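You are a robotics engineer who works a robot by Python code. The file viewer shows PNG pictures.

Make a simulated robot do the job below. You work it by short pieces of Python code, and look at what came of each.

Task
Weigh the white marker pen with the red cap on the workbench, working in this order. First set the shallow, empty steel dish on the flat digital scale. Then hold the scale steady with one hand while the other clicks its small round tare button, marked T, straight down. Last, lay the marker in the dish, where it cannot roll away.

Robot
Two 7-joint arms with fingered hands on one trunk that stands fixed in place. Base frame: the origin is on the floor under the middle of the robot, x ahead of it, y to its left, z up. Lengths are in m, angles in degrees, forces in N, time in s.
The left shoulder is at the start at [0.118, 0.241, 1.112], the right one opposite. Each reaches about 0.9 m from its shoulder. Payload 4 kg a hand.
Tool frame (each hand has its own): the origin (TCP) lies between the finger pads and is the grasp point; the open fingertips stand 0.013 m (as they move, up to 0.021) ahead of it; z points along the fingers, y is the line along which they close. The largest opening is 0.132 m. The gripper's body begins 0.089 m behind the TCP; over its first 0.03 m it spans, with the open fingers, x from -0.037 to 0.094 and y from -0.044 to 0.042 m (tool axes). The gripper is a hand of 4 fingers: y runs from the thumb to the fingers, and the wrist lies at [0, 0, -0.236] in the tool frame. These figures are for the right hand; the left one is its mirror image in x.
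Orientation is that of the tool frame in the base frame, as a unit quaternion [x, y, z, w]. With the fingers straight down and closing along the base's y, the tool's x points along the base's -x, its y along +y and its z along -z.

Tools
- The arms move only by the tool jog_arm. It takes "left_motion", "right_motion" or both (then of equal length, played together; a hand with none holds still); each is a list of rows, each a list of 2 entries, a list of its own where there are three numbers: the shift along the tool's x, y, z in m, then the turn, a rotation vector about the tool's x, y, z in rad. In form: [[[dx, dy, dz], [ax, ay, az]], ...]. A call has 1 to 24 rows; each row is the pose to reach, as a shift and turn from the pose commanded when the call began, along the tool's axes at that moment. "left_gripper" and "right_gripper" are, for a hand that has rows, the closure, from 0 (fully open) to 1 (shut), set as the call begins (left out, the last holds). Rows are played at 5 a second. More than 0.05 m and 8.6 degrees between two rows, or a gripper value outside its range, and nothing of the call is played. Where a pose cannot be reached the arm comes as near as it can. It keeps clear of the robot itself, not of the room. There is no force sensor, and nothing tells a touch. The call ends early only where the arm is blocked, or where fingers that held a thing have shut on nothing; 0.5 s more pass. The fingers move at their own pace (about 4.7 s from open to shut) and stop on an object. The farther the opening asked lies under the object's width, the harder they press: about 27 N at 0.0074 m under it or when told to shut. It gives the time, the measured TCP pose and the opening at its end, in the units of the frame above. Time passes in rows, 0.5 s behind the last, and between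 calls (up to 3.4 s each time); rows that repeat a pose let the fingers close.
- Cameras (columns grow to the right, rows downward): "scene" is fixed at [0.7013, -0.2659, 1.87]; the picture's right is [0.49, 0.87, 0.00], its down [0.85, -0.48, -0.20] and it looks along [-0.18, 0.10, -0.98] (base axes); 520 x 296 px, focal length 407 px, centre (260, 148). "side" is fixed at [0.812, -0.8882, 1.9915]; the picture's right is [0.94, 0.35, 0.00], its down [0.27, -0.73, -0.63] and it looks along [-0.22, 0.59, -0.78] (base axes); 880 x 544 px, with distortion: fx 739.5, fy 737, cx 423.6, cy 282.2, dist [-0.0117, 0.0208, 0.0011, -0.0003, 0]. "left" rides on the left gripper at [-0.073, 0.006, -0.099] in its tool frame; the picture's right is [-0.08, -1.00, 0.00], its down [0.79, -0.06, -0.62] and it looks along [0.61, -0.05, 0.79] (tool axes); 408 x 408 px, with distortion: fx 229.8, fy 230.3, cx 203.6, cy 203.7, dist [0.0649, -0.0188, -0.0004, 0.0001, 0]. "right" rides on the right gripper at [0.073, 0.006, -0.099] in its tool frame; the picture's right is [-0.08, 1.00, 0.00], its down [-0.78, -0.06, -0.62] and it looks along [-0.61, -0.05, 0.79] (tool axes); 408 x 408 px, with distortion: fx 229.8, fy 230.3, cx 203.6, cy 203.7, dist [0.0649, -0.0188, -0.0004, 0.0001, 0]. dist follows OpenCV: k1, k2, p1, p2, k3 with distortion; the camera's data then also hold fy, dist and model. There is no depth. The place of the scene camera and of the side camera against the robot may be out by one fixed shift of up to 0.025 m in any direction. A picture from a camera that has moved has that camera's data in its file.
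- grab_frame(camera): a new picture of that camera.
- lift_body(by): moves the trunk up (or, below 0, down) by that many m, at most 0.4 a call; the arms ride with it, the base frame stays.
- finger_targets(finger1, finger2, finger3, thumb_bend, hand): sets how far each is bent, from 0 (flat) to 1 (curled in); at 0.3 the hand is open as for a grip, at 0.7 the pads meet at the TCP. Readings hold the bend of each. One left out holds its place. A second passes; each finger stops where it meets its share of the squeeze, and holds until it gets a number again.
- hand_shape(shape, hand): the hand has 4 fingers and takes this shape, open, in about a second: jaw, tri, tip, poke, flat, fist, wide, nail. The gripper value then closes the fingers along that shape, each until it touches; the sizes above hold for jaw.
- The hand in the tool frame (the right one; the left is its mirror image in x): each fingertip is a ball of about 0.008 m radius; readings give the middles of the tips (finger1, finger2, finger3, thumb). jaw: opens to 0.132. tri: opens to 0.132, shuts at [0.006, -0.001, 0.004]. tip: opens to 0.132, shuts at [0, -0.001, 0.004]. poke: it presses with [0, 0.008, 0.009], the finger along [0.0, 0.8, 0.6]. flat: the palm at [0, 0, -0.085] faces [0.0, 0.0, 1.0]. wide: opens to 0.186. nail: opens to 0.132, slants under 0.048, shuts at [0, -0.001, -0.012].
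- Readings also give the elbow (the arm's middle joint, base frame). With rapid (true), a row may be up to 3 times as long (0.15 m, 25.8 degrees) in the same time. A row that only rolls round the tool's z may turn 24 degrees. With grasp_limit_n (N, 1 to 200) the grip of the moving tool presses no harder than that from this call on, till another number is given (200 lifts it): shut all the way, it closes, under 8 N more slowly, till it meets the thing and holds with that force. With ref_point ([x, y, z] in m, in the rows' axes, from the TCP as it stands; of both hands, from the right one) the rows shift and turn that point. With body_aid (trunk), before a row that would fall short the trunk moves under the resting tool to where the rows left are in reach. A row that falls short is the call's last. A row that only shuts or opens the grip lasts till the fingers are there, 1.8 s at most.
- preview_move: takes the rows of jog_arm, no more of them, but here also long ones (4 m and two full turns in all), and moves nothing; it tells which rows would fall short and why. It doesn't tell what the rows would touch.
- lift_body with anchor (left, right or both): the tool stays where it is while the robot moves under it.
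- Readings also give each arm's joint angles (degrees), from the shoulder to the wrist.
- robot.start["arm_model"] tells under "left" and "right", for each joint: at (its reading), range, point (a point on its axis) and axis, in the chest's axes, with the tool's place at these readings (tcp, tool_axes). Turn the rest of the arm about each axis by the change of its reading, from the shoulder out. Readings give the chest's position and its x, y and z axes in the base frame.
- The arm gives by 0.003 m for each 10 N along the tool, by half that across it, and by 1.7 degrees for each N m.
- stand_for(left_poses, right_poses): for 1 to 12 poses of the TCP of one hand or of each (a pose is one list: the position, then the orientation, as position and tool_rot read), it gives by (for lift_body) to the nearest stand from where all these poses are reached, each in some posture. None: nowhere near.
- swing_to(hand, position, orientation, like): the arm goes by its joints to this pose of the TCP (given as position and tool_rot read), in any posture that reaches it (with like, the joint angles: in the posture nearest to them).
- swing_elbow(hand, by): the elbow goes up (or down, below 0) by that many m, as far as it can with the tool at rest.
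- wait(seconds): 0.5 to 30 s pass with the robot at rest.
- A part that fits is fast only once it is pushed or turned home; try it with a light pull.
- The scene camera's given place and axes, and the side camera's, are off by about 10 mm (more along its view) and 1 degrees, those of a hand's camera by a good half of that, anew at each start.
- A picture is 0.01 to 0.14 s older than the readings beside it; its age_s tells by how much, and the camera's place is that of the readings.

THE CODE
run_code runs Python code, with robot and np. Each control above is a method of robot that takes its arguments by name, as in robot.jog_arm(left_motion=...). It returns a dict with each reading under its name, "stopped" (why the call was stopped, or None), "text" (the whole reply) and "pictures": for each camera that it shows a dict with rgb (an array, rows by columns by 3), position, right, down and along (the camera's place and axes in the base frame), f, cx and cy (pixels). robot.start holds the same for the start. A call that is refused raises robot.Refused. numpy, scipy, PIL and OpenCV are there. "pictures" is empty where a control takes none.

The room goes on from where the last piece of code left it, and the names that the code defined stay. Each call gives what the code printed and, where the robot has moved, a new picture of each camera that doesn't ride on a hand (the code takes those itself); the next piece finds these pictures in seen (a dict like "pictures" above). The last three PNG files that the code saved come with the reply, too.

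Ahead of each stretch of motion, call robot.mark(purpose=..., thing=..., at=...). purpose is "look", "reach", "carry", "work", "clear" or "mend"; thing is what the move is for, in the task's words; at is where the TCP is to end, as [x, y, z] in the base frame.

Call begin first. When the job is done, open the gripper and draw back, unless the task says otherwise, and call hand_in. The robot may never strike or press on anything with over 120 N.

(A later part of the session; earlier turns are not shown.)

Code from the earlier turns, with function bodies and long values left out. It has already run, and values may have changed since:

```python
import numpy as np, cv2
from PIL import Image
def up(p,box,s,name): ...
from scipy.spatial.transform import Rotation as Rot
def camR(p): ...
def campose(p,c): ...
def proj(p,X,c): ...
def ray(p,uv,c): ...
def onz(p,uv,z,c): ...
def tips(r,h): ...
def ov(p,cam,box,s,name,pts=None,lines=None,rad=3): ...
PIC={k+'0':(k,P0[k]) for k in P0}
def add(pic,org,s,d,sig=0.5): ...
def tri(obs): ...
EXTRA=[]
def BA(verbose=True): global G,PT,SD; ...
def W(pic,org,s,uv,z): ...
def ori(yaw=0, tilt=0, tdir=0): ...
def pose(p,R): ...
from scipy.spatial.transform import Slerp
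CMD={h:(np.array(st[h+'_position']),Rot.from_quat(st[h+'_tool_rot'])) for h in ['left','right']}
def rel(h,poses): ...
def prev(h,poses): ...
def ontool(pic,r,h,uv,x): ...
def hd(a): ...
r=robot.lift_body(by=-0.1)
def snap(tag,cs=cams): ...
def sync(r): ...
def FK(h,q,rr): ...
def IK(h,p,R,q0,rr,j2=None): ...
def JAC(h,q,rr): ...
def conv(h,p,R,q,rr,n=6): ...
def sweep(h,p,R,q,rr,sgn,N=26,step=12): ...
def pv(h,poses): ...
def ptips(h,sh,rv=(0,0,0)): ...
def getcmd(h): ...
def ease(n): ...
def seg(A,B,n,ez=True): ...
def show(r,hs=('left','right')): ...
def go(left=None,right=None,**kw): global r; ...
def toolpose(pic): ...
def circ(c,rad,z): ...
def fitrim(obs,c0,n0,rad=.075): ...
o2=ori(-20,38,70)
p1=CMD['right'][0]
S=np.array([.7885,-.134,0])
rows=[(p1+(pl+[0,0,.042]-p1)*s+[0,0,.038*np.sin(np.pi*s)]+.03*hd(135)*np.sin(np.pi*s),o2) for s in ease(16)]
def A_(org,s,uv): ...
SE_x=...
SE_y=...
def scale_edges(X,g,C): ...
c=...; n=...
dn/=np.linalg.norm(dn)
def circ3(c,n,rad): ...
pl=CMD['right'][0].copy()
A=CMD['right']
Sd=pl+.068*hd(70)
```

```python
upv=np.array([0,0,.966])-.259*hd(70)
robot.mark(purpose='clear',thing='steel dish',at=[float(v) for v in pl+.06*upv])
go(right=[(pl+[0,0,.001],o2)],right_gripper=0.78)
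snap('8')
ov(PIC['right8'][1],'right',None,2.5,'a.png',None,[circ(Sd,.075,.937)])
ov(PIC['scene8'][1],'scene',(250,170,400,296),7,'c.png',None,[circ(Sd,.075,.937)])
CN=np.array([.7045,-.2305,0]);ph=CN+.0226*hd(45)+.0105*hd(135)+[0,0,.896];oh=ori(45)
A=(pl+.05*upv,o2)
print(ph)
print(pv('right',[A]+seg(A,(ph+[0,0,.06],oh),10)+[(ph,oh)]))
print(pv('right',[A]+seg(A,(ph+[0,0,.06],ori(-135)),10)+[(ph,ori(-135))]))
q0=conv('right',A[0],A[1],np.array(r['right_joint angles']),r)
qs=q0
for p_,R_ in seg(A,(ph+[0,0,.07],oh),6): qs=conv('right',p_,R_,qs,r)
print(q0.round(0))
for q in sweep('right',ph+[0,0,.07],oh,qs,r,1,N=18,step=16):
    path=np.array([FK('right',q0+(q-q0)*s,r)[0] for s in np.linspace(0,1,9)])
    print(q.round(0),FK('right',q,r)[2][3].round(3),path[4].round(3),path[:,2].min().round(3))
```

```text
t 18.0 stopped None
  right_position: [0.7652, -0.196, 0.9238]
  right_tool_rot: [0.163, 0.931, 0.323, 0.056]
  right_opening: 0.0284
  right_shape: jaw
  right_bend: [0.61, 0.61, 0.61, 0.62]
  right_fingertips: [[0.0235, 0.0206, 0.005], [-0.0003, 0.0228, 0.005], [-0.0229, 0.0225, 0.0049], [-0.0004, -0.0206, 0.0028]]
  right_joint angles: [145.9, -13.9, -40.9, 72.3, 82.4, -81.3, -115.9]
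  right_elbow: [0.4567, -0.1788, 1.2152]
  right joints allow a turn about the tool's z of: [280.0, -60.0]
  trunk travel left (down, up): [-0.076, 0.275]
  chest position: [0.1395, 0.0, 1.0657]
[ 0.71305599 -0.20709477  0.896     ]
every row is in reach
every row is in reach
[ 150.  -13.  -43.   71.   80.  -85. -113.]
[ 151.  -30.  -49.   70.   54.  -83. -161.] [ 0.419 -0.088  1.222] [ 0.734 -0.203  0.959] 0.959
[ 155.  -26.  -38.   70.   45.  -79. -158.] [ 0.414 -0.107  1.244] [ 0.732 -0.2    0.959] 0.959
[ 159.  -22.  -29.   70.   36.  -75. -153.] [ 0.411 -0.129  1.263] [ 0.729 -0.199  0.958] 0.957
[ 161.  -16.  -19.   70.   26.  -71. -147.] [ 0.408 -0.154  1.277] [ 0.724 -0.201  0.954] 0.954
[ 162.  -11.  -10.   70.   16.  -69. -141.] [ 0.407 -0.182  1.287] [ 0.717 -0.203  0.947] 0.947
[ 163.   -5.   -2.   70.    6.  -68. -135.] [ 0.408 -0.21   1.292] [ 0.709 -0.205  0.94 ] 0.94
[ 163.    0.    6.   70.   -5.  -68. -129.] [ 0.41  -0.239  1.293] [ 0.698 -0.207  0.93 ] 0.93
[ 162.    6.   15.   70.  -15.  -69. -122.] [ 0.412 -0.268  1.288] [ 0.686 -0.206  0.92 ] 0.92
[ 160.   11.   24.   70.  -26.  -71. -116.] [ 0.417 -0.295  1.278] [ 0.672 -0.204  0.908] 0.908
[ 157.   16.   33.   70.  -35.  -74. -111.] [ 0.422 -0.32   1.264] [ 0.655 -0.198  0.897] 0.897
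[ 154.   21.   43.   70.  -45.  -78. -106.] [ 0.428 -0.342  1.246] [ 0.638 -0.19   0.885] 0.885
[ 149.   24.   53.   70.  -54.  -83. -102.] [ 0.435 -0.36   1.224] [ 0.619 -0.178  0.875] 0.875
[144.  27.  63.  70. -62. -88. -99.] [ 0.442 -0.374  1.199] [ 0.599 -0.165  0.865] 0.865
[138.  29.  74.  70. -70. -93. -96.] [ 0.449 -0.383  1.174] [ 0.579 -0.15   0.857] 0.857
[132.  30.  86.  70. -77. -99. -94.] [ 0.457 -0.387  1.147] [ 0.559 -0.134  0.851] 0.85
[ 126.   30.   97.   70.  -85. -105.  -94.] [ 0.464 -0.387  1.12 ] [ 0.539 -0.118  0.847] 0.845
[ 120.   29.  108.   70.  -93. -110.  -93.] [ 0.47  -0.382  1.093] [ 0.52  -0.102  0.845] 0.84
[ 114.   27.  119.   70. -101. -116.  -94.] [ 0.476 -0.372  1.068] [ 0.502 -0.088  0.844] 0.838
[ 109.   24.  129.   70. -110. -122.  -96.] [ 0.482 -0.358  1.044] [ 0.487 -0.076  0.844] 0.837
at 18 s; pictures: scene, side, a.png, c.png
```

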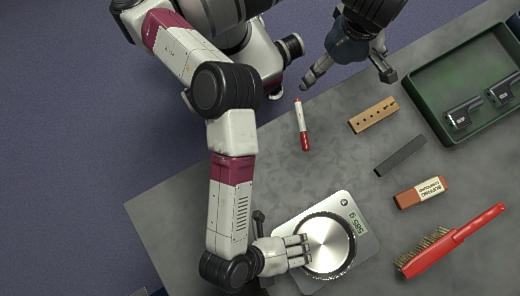

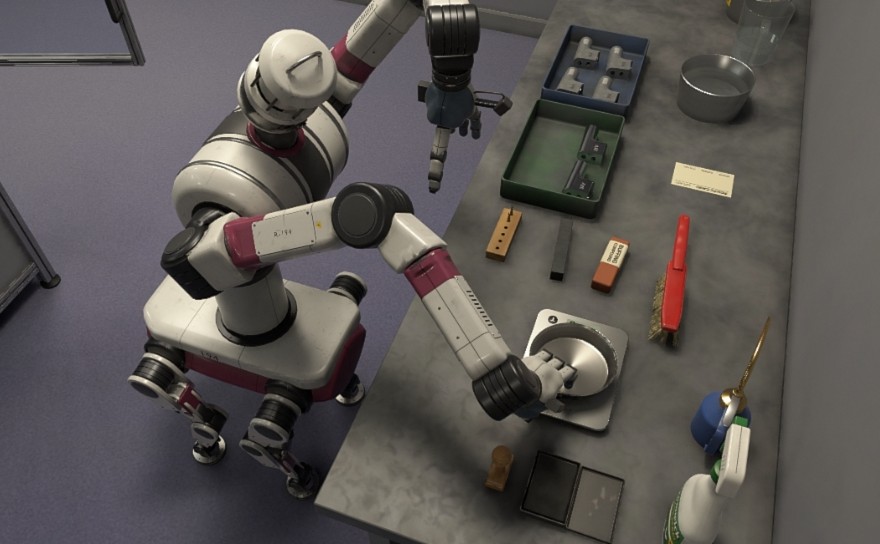

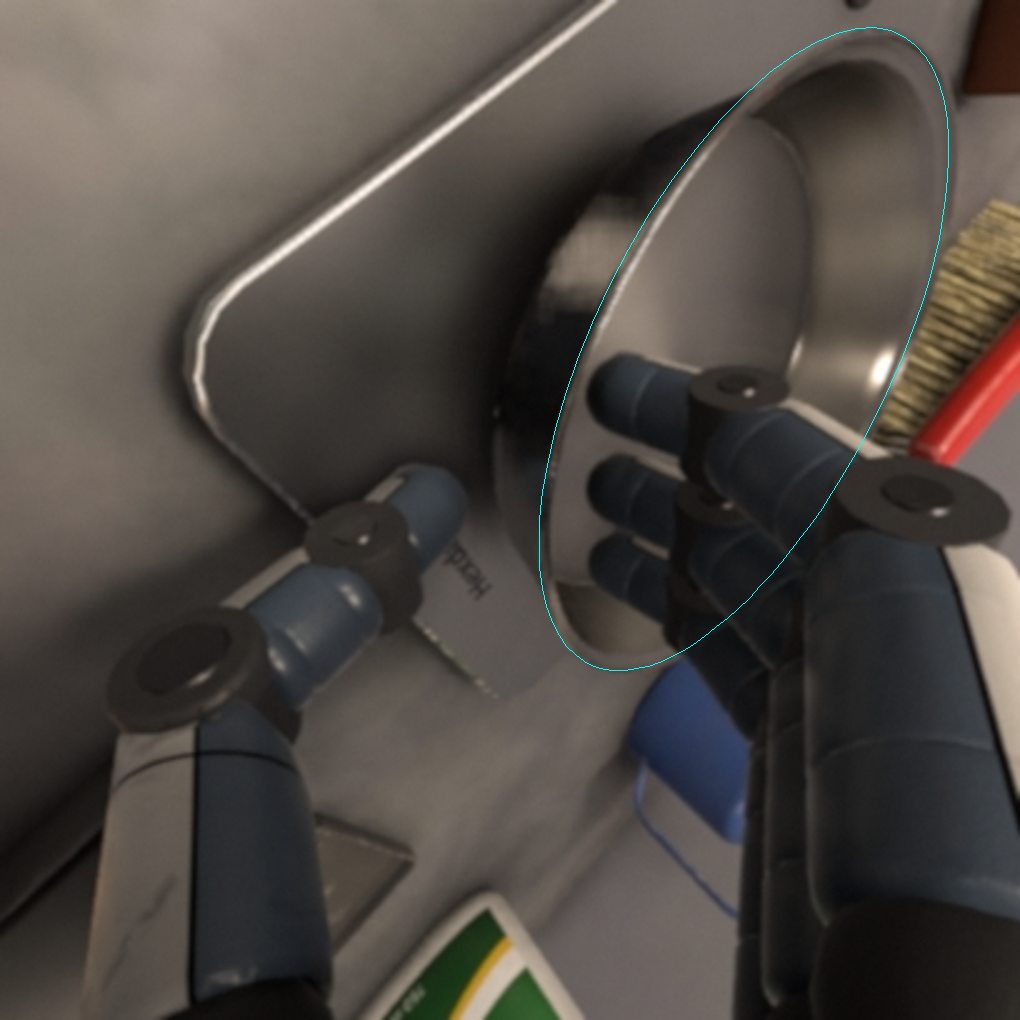

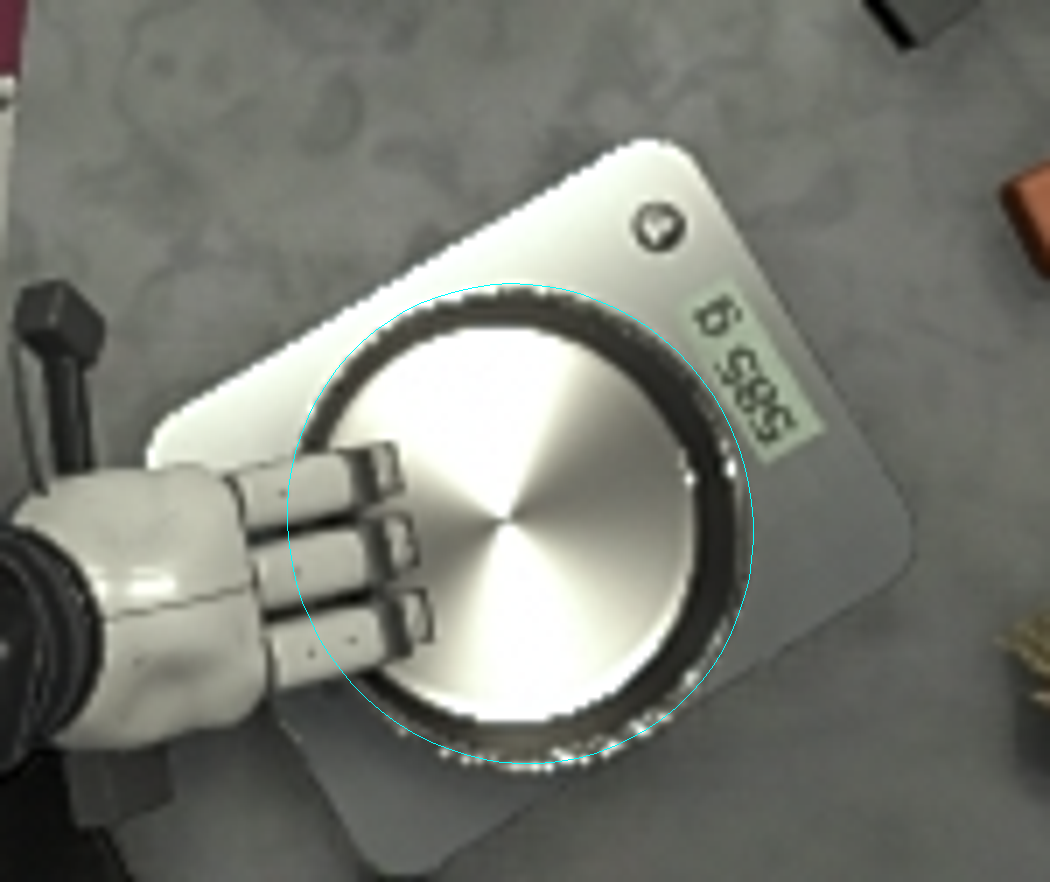

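```python
from scipy.interpolate import PchipInterpolator
A=CMD['right']
N=18
kp=PchipInterpolator([0,3,7,11,14,N],np.array([A[0],A[0]+.028*upv,[.742,-.209,.972],ph+[.006,0,.072],ph+[0,0,.055],ph+[0,0,.025]]))
sl=Slerp([0,1],Rot.concatenate([A[1],oh]));ks=PchipInterpolator([0,1,3,13,15,N],[0,.01,.1,.9,1,1])
rows=[(kp(i),sl(float(np.clip(ks(i),0,1)))) for i in range(1,N+1)]
rim=circ(Sd,.075,.937)
for i,(p_,R_) in enumerate(rows):
    y=min(.022+.014*.2*(i+2),.058)
    T_=p_+R_.apply([[.023,y,.005],[0,y,.005],[-.023,y,.005],[0,-y,.004],[-.023,min(y+.012,.06),-.017],[0,-min(y+.012,.06),-.017]])
    print(i,p_.round(3),(np.linalg.norm(T_[:,None]-rim[None],axis=2).min(1)-.009).round(3),T_[:,2].min().round(3),round(np.degrees((R_*(rows[i-1][1] if i else A[1]).inv()).magnitude()),1))
```

```text
0 [ 0.766 -0.199  0.934] [0.017 0.022 0.017 0.018 0.031 0.031] 0.914 0.7
1 [ 0.765 -0.202  0.943] [0.021 0.027 0.024 0.016 0.042 0.034] 0.922 2.6
2 [ 0.763 -0.204  0.951] [0.025 0.032 0.032 0.018 0.051 0.038] 0.929 4.1
3 [ 0.76  -0.205  0.958] [0.029 0.037 0.04  0.022 0.06  0.044] 0.935 4.5
4 [ 0.755 -0.207  0.965] [0.033 0.04  0.047 0.028 0.068 0.051] 0.942 5.4
5 [ 0.748 -0.208  0.97 ] [0.036 0.042 0.051 0.035 0.072 0.058] 0.948 6.1
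6 [ 0.742 -0.209  0.972] [0.037 0.04  0.05  0.04  0.072 0.062] 0.951 6.5
7 [ 0.736 -0.209  0.972] [0.038 0.037 0.045 0.043 0.067 0.065] 0.952 6.8
8 [ 0.729 -0.208  0.971] [0.041 0.034 0.039 0.046 0.061 0.065] 0.954 6.8
9 [ 0.723 -0.207  0.97 ] [0.045 0.033 0.032 0.047 0.055 0.064] 0.955 6.6
10 [ 0.719 -0.207  0.968] [0.05  0.034 0.027 0.047 0.05  0.062] 0.956 6.2
11 [ 0.716 -0.207  0.964] [0.053 0.035 0.023 0.046 0.044 0.059] 0.954 5.6
12 [ 0.714 -0.207  0.958] [0.055 0.036 0.019 0.043 0.038 0.054] 0.95 4.8
13 [ 0.713 -0.207  0.951] [0.057 0.037 0.018 0.039 0.033 0.048] 0.946 4.8
14 [ 0.713 -0.207  0.944] [0.058 0.038 0.019 0.037 0.029 0.043] 0.939 2.6
15 [ 0.713 -0.207  0.937] [0.058 0.038 0.019 0.037 0.024 0.04 ] 0.932 0.0
16 [ 0.713 -0.207  0.929] [0.059 0.039 0.021 0.038 0.021 0.038] 0.924 0.0
17 [ 0.713 -0.207  0.921] [0.061 0.042 0.026 0.041 0.02  0.037] 0.916 0.0
at 18 s; pictures: none, as the robot has not moved
```

```python
robot.mark(purpose='reach',thing='digital scale',at=[float(v) for v in ph])
go(right=rows,right_gripper=0.22)
snap('9')
def rrect(z,x0=.7045,x1=.8735,y0=-.2305,y1=-.011,rr=.022):
    L=[]
    for (cx,cy,a0) in [(x1-rr,y1-rr,0),(x0+rr,y1-rr,90),(x0+rr,y0+rr,180),(x1-rr,y0+rr,270)]:
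        L+=[np.array([cx,cy,z])+rr*hd(a) for a in np.linspace(a0,a0+90,8)]
    L.append(L[0]);L=np.array(L);return np.concatenate([np.linspace(a,b,6) for a,b in zip(L[:-1],L[1:])])
T_=tips(r,'right');print(T_.round(4))
ov(PIC['right9'][1],'right',None,2.5,'a.png',np.r_[T_,T_-[0,0,.025]],[circ(Sd,.075,.937),rrect(.8963)])
up(PIC['right9'][1],None,2.5,'b.png');ov(PIC['side9'][1],'side',(450,300,650,470),5,'c.png',T_)
```

```text
t 24.1 stopped None
  right_position: [0.7124, -0.2076, 0.9213]
  right_tool_rot: [-0.383, 0.924, -0.003, 0.0]
  right_opening: 0.1064
  right_shape: jaw
  right_bend: [0.39, 0.39, 0.39, 0.37]
  right_fingertips: [[0.0229, 0.0595, 0.0055], [-0.0003, 0.0587, 0.0061], [-0.0235, 0.0603, 0.0057], [0.0003, -0.0619, 0.004]]
  right_joint angles: [146.2, 25.0, 51.2, 73.3, -55.5, -77.8, -100.3]
  right_elbow: [0.4405, -0.3628, 1.2084]
  right joints allow a turn about the tool's z of: [320.0, -70.0]
  trunk travel left (down, up): [-0.076, 0.275]
  chest position: [0.1394, 0.0013, 1.0657]
[[ 0.6541 -0.1818  0.9155]
 [ 0.6711 -0.1659  0.9149]
 [ 0.6864 -0.1484  0.9152]
 [ 0.756  -0.2516  0.9176]]
at 24 s; pictures: scene, side, a.png, b.png, c.png
```

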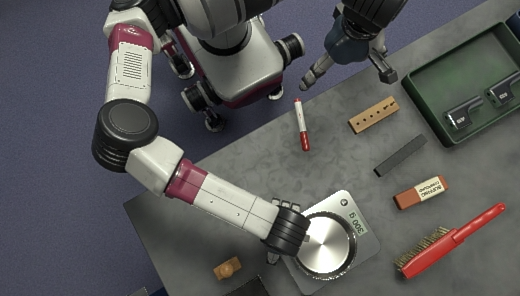

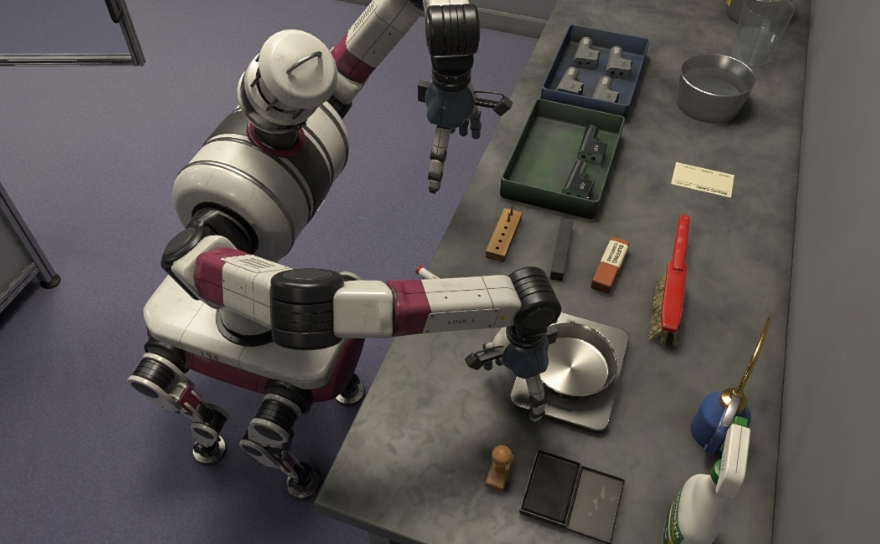

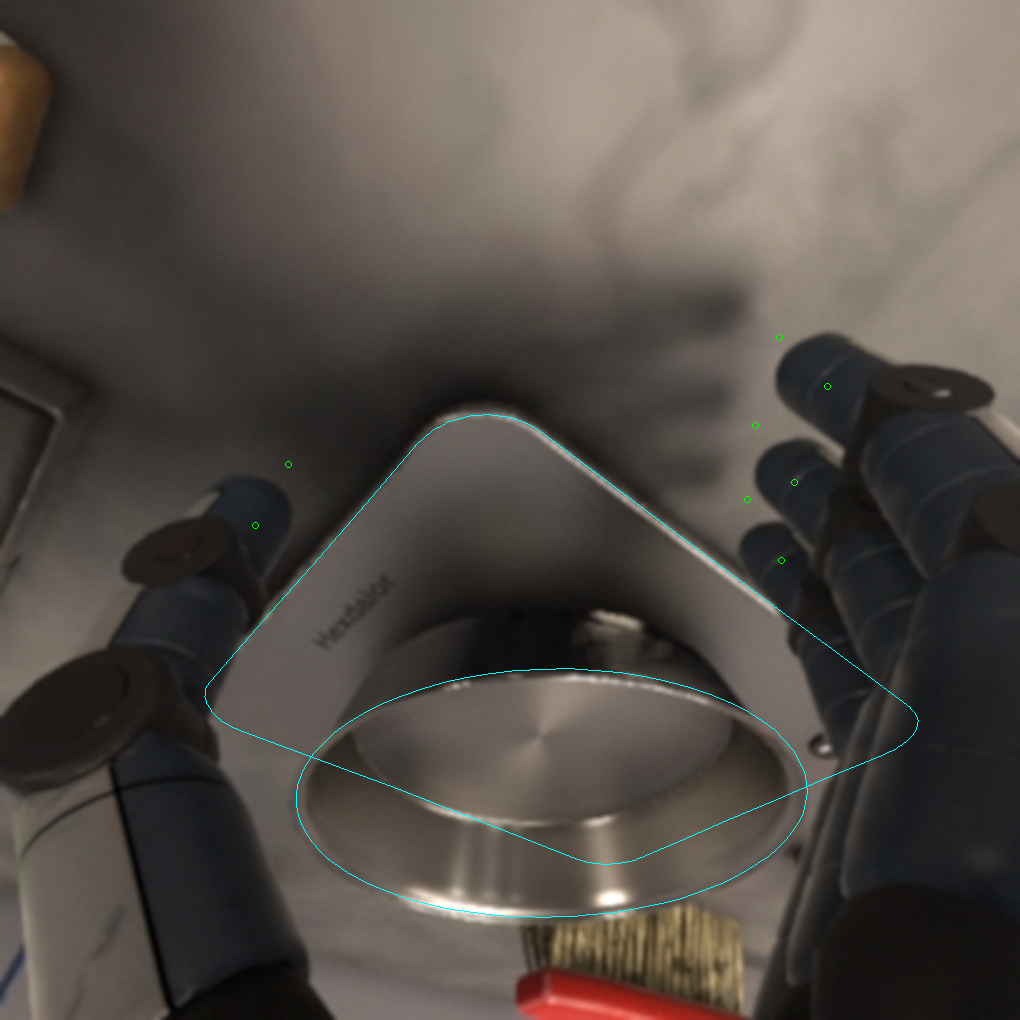

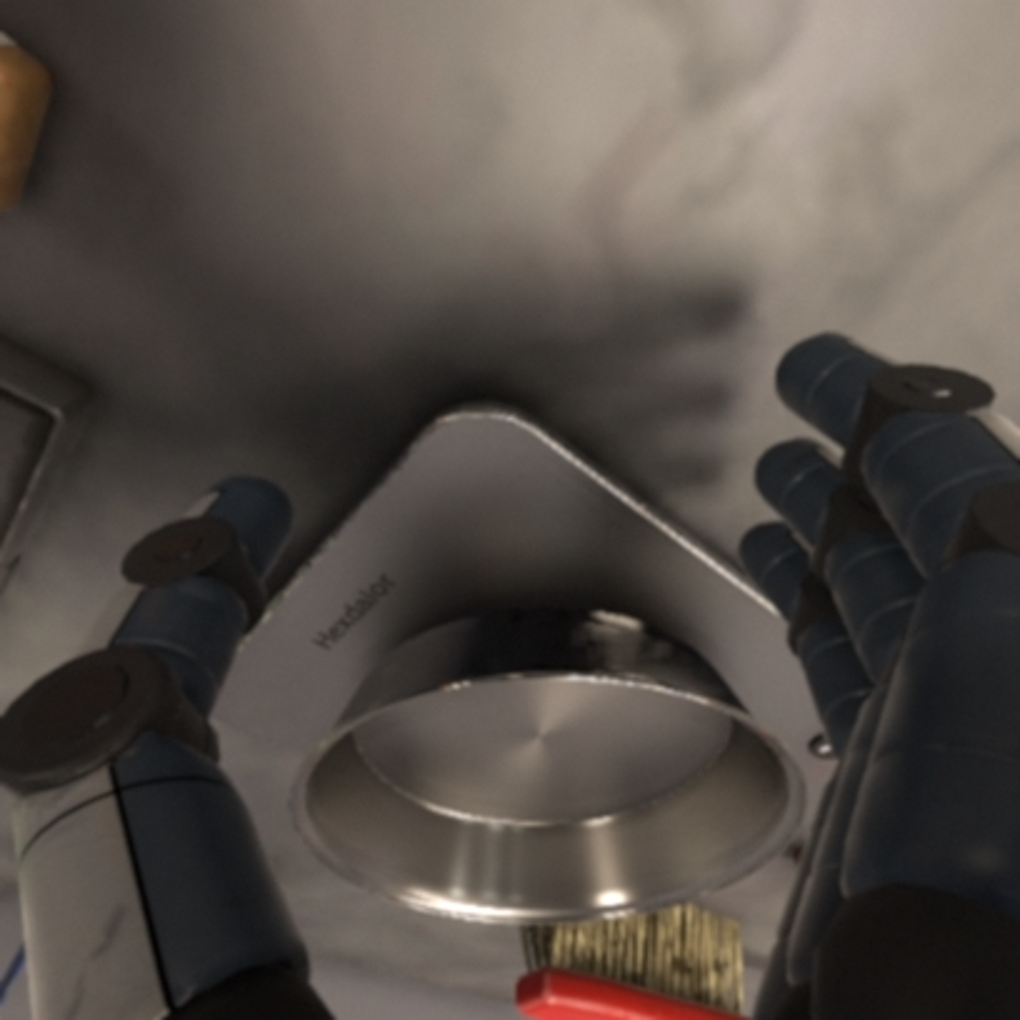

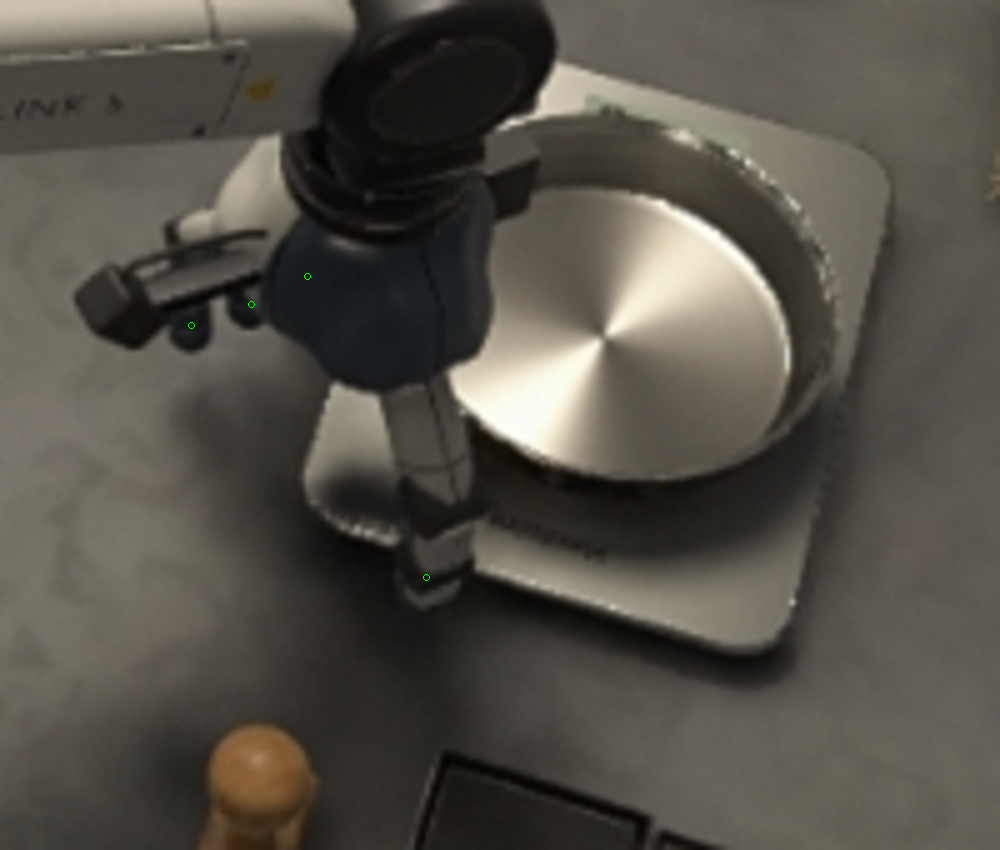

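```python
ph=ph.copy();ph[2]=.8975
robot.mark(purpose='reach',thing='digital scale',at=[float(v) for v in ph])
go(right=seg(CMD['right'],(ph,oh),3))
snap('10a',['right','scene'])
robot.mark(purpose='work',thing='digital scale',at=[float(v) for v in ph])
go(right=[(ph,oh)],right_gripper=0.86,grasp_limit_n=6)
snap('10')
T_=tips(r,'right');print(T_.round(4))
up(np.hstack([PIC['right10a'][1]['rgb'],PIC['right10'][1]['rgb']]),None,2,'a.png')
def disp(tags,name):
    up(np.hstack([np.array(Image.fromarray(PIC['scene'+t][1]['rgb']).crop((330,195,385,250)).resize((385,385),Image.BICUBIC).rotate(240,Image.BICUBIC)) for t in tags]),None,1,name)
disp(['9','10a','10'],'b.png')
ov(PIC['side10'][1],'side',(450,300,650,470),5,'c.png',T_,[rrect(.8963)])
```

```text
t 25.2 stopped None
  right_position: [0.7127, -0.2066, 0.8966]
  right_tool_rot: [-0.383, 0.924, -0.002, 0.001]
  right_opening: 0.1064
  right_shape: jaw
  right_bend: [0.39, 0.39, 0.39, 0.37]
  right_fingertips: [[0.0229, 0.0595, 0.0055], [-0.0003, 0.0587, 0.0061], [-0.0235, 0.0603, 0.0057], [0.0003, -0.0619, 0.004]]
  right_joint angles: [144.6, 25.1, 50.2, 74.5, -56.3, -75.0, -99.8]
  right_elbow: [0.4457, -0.3645, 1.1979]
  right joints allow a turn about the tool's z of: [320.0, -70.0]
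  trunk travel left (down, up): [-0.076, 0.275]
  chest position: [0.1393, 0.0013, 1.0657]
t 27.1 stopped None
  right_position: [0.7144, -0.2082, 0.8962]
  right_tool_rot: [-0.383, 0.924, -0.002, 0.0]
  right_opening: 0.0542
  right_shape: jaw
  right_bend: [0.61, 0.61, 0.48, 0.51]
  right_fingertips: [[0.0229, 0.0233, 0.0041], [0.0002, 0.024, 0.0038], [-0.0235, 0.0455, 0.0051], [0.0003, -0.0395, 0.0026]]
  right_joint angles: [144.6, 25.1, 50.2, 74.4, -56.3, -75.0, -99.8]
  right_elbow: [0.4457, -0.3645, 1.1979]
  right joints allow a turn about the tool's z of: [320.0, -70.0]
  trunk travel left (down, up): [-0.076, 0.275]
  chest position: [0.1395, 0.001, 1.0656]
[[ 0.6817 -0.2079  0.892 ]
 [ 0.6973 -0.1914  0.8923]
 [ 0.6988 -0.1594  0.8909]
 [ 0.7421 -0.2363  0.8937]]
at 27 s; pictures: scene, side, a.png, b.png, c.png
```

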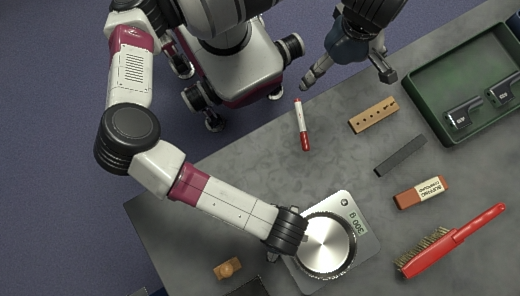

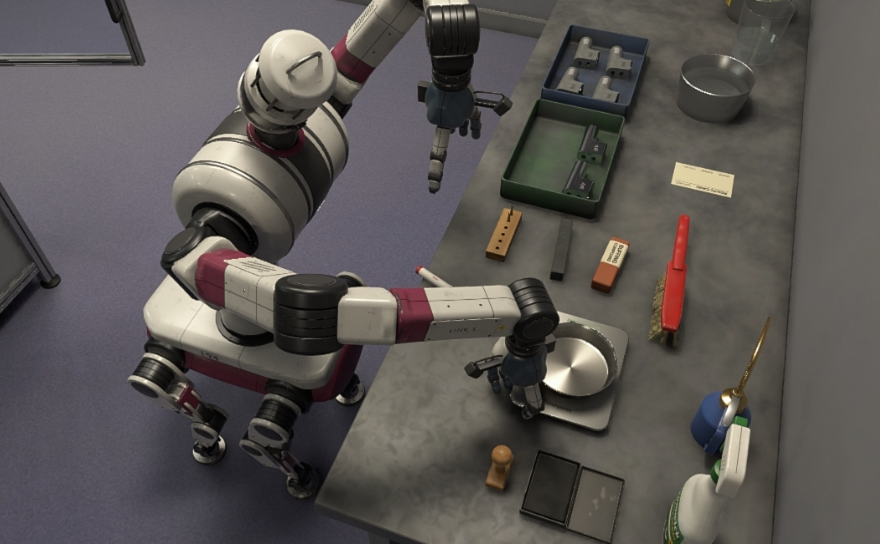

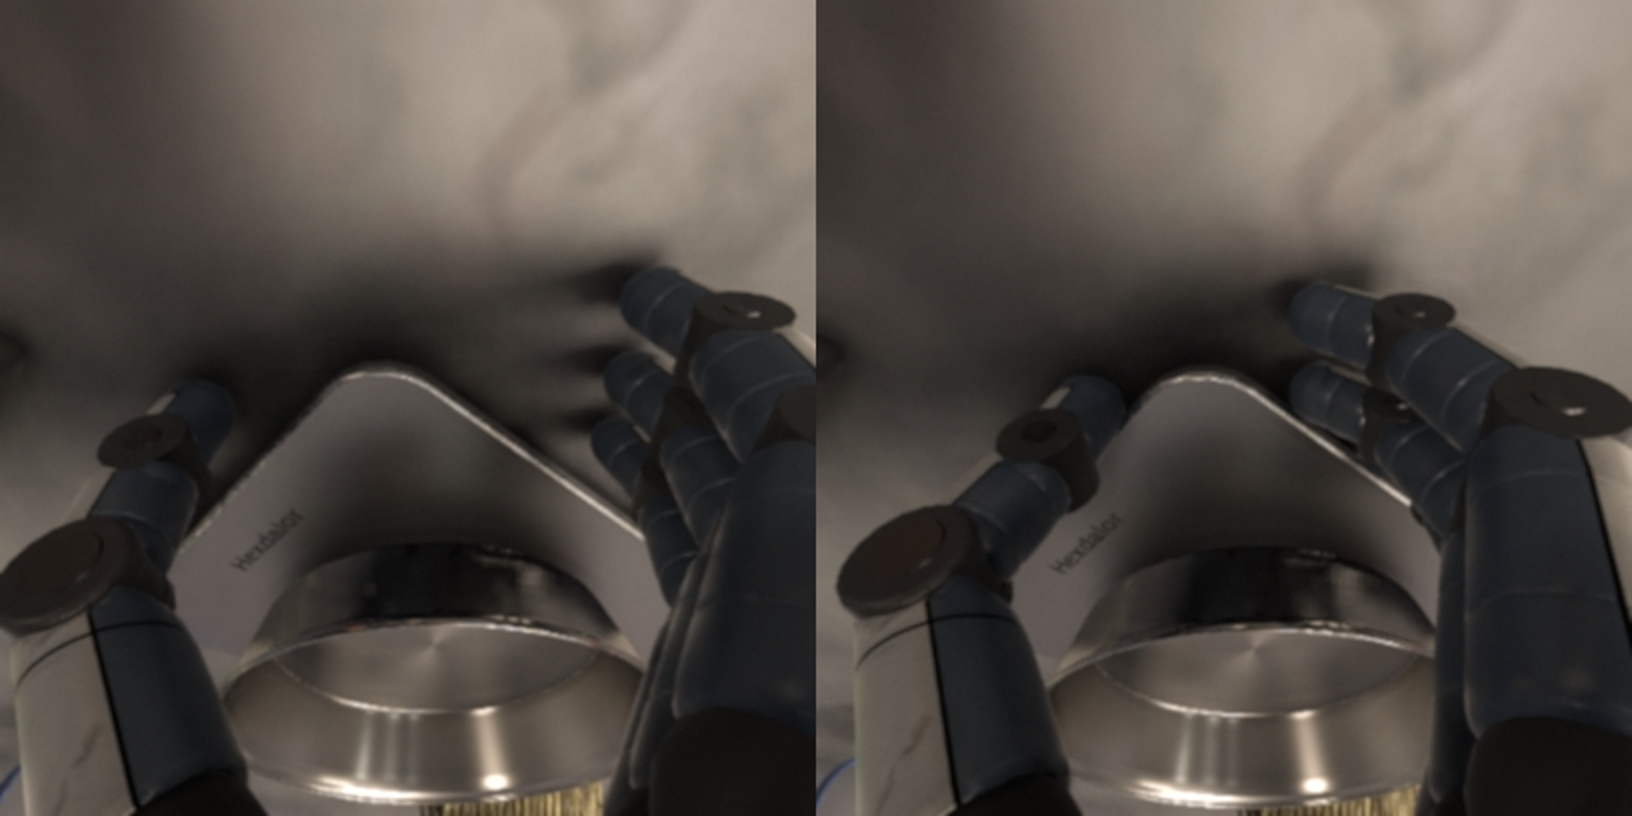

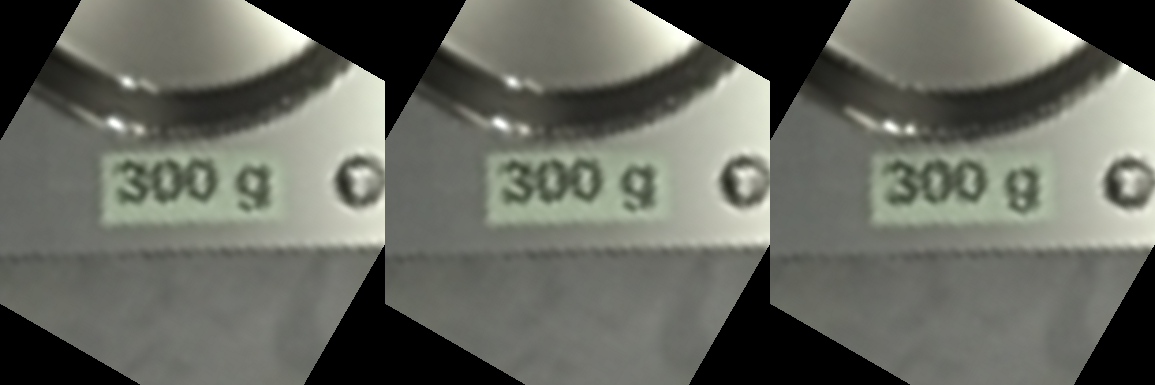

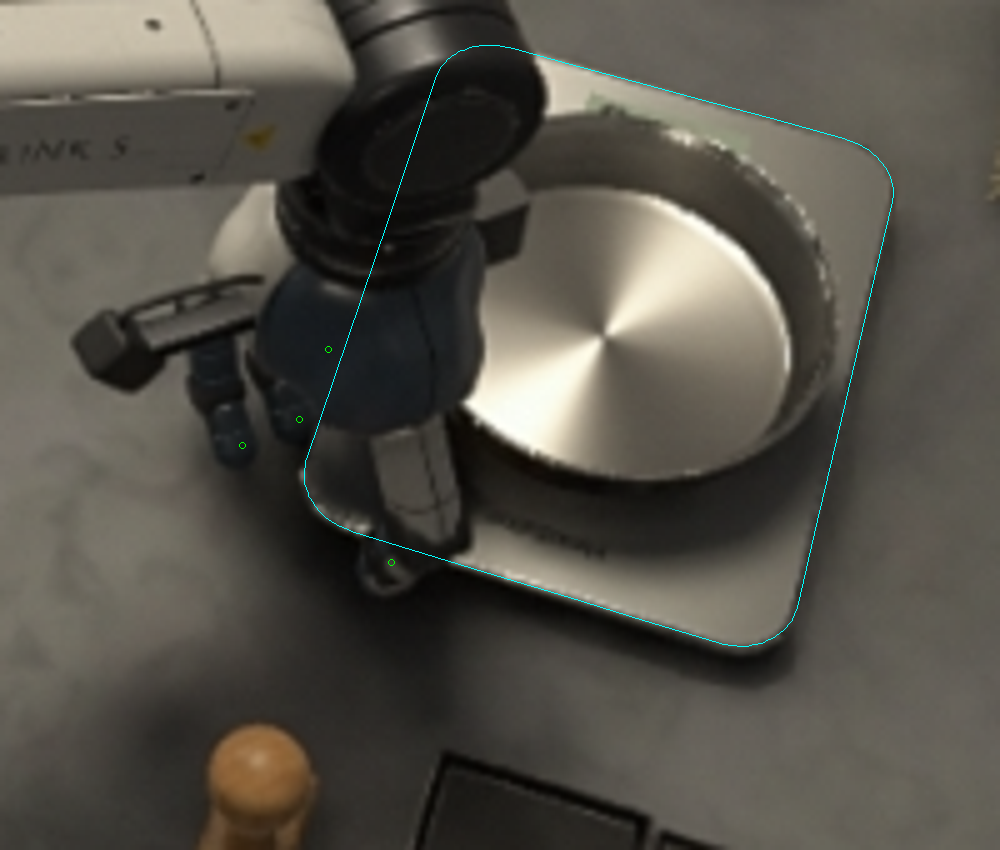

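```python
robot.mark(purpose='reach',thing='tare button',at=[.735,-.035,.912])
r=robot.hand_shape(shape='poke',hand='left');show(r)
snap('11')
T_=tips(r,'left')
ov(PIC['left11'][1],'left',None,2.5,'a.png',T_)
ov(PIC['side11'][1],'side',(400,60,530,200),7,'b.png',T_)
ov(PIC['scene11'][1],'scene',(290,0,430,100),7,'c.png',T_)
getcmd('left')
```

```text
t 28.7 stopped None
  left_position: [0.5059, 0.0334, 1.1718]
  left_tool_rot: [0.0, 1.0, -0.001, 0.001]
  left_opening: 0.0003
  left_shape: poke
  left_bend: [0.81, 0.77, 0.81, 0.87]
  left_fingertips: [[-0.0226, 0.0102, -0.0325], [0.0003, 0.0127, -0.0271], [0.023, 0.0101, -0.0318], [-0.0002, 0.0, 0.0044]]
  left_joint angles: [169.5, 15.6, 76.2, 82.6, -38.6, -100.0, 155.2]
  left_elbow: [0.3602, 0.3029, 1.3293]
  right_position: [0.7143, -0.2087, 0.8966]
  right_tool_rot: [-0.383, 0.924, -0.002, -0.001]
  right_opening: 0.0504
  right_shape: jaw
  right_bend: [0.62, 0.61, 0.48, 0.53]
  right_fingertips: [[0.0237, 0.0217, 0.0046], [0.0003, 0.0226, 0.0049], [-0.0234, 0.0443, 0.0054], [0.0006, -0.0381, 0.003]]
  right_joint angles: [144.6, 25.1, 50.2, 74.6, -56.3, -75.1, -99.8]
  right_elbow: [0.4457, -0.3645, 1.1979]
  trunk travel left (down, up): [-0.076, 0.275]
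  chest position: [0.1394, 0.001, 1.0656]
left [0.506 0.033 1.171] [0. 1. 0. 0.]
at 29 s; pictures: scene, side, a.png, b.png, c.png
```

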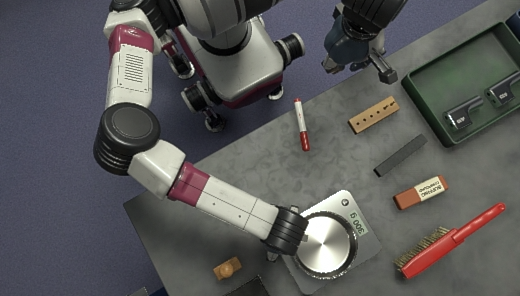

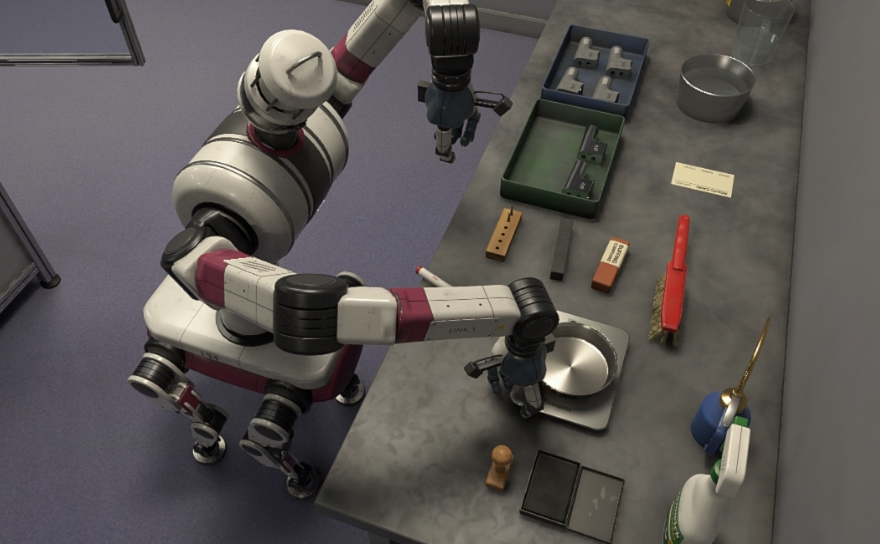

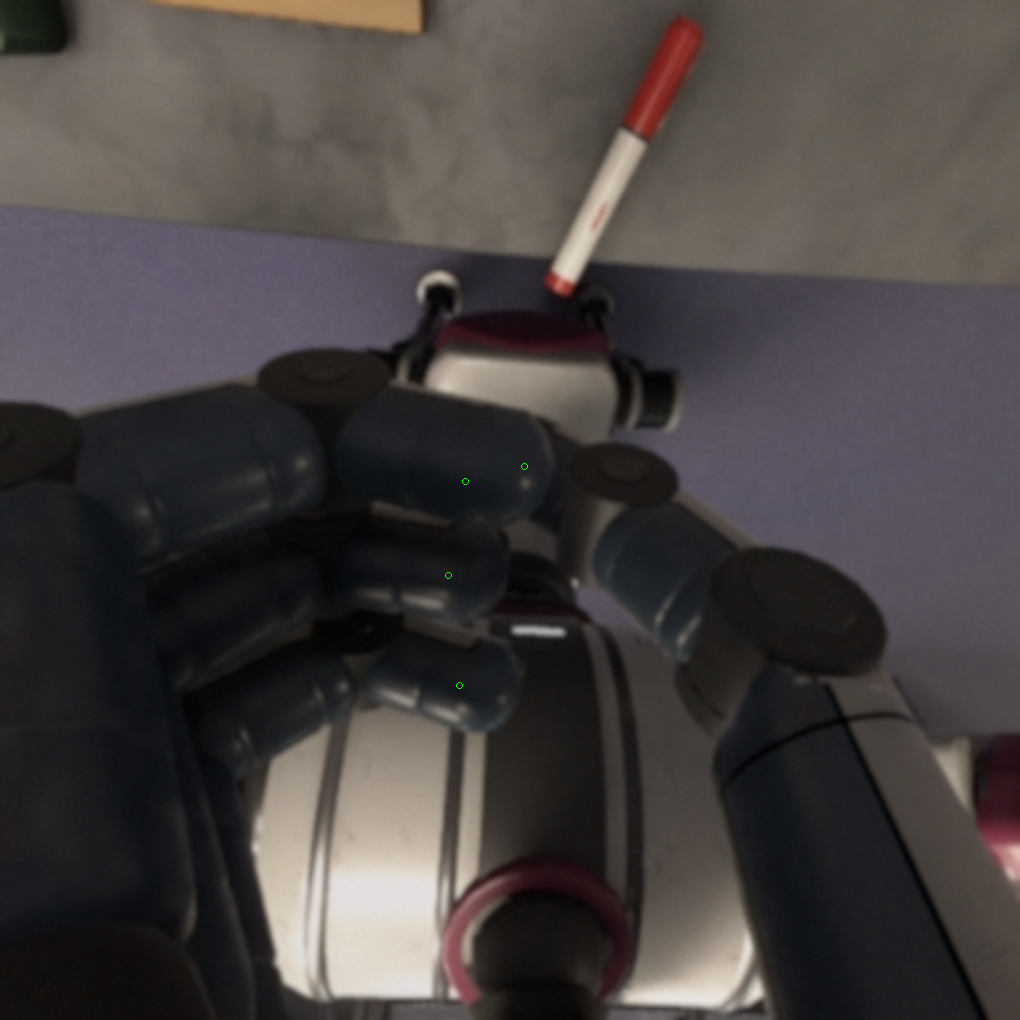

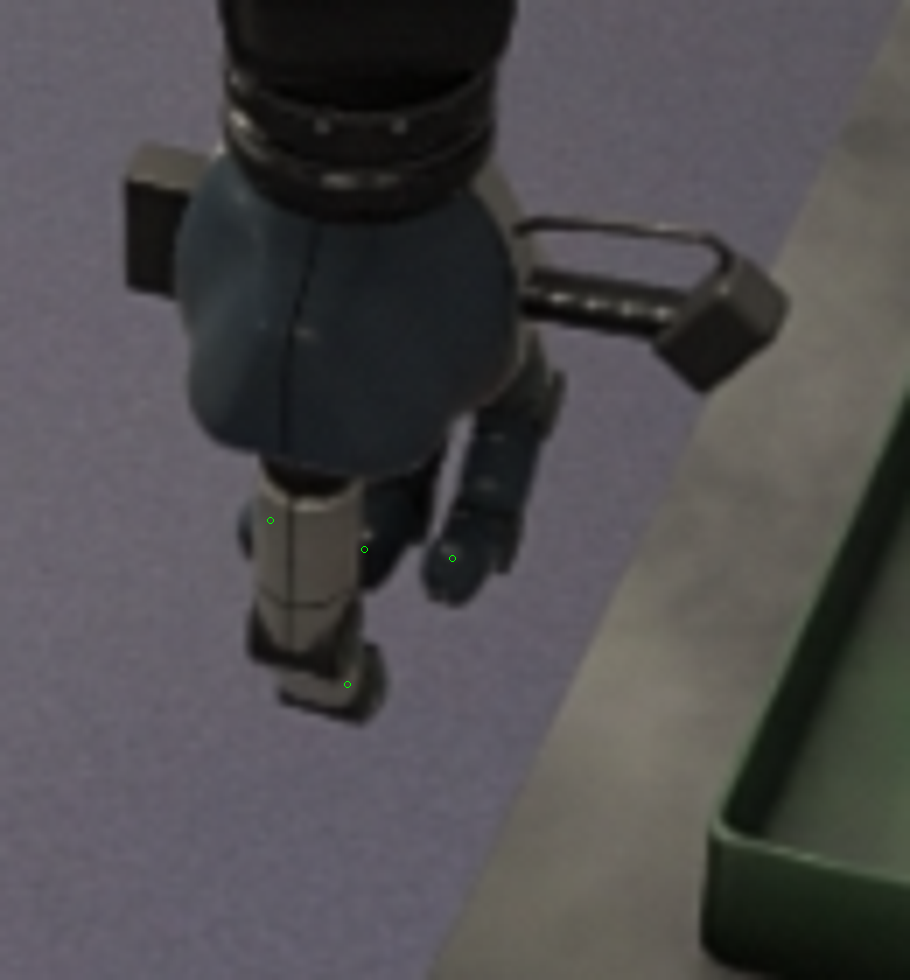

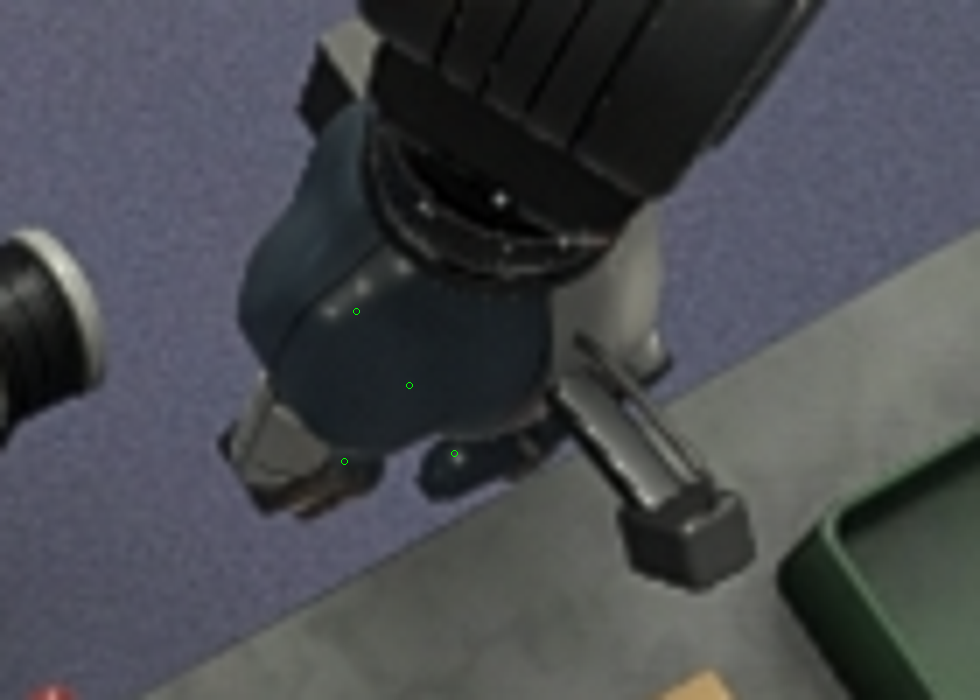

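```python
snap('12')
def shift(a,b,box):
    A=cv2.cvtColor(PIC[a][1]['rgb'],cv2.COLOR_RGB2GRAY).astype(np.float32);B=cv2.cvtColor(PIC[b][1]['rgb'],cv2.COLOR_RGB2GRAY).astype(np.float32)
    x0,y0,x1,y1=box;m=8;k=8
    t=cv2.resize(A[y0:y1,x0:x1],None,fx=k,fy=k,interpolation=cv2.INTER_CUBIC);s=cv2.resize(B[y0-m:y1+m,x0-m:x1+m],None,fx=k,fy=k,interpolation=cv2.INTER_CUBIC)
    res=cv2.matchTemplate(s,t,cv2.TM_CCOEFF_NORMED);_,v,_,l=cv2.minMaxLoc(res);return np.array(l)/k-m,round(v,2)
for t in ['9','10a','10','11','12']:
    print(t,shift('scene0','scene'+t,(338,196,350,208)),shift('side9','side'+t,(590,412,618,436)),shift('side9','side'+t,(560,356,584,380)),shift('right10a','right'+t,(112,250,158,290)))
up(np.hstack([PIC['right10'][1]['rgb'],PIC['right12'][1]['rgb']]),None,2,'a.png');disp(['10','11','12'],'b.png')
print(robot.preview_move(right_motion=[[[0,0,0],[0,0,0]]])['text'])
```

```text
9 (array([0., 0.]), 1.0) (array([0., 0.]), 1.0) (array([0., 0.]), 1.0) (array([-3.125, -8.   ]), 0.77)
Traceback (most recent call last):
  File "code35", line 9, in <module>
    print(t,shift('scene0','scene'+t,(338,196,350,208)),shift('side9','side'+t,(590,412,618,436)),shift('side9','side'+t,(560,356,584,380)),shift('right10a','right'+t,(112,250,158,290)))
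                                                        ~~~~~^^^^^^^^^^^^^^^^^^^^^^^^^^^^^^^^^^^^
  File "code35", line 4, in shift
    A=cv2.cvtColor(PIC[a][1]['rgb'],cv2.COLOR_RGB2GRAY).astype(np.float32);B=cv2.cvtColor(PIC[b][1]['rgb'],cv2.COLOR_RGB2GRAY).astype(np.float32)
                                                                                          ~~~^^^
KeyError: 'side10a'
at 29 s; pictures: none, as the robot has not moved
```

```python
for t in ['10','11','12']:
    print(t,shift('scene0','scene'+t,(338,196,350,208)),shift('side9','side'+t,(590,412,618,436)),shift('side9','side'+t,(560,356,584,380)),shift('right10a','right'+t,(112,250,158,290)))
up(np.hstack([PIC['right10'][1]['rgb'],PIC['right12'][1]['rgb']]),None,2,'a.png');disp(['10','11','12'],'b.png')
print(robot.preview_move(right_motion=[[[0,0,0],[0,0,0]]])['text'])
```

```text
10 (array([0.25, 0.  ]), 0.99) (array([-0.25 , -0.125]), 0.99) (array([ 0.   , -0.125]), 1.0) (array([8., 8.]), 0.73)
11 (array([1., 0.]), 1.0) (array([-0.5, -0.5]), 0.99) (array([ 0.125, -0.625]), 1.0) (array([8., 8.]), 0.71)
12 (array([1., 0.]), 1.0) (array([-0.5, -0.5]), 0.99) (array([ 0.125, -0.625]), 1.0) (array([8., 8.]), 0.71)
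every row is in reach
right fingertips at the last pose, as now bent (base frame): [[0.682, -0.208, 0.893], [0.697, -0.191, 0.892], [0.698, -0.159, 0.892], [0.74, -0.234, 0.894]]
at 29 s; pictures: scene, side, a.png, b.png
```

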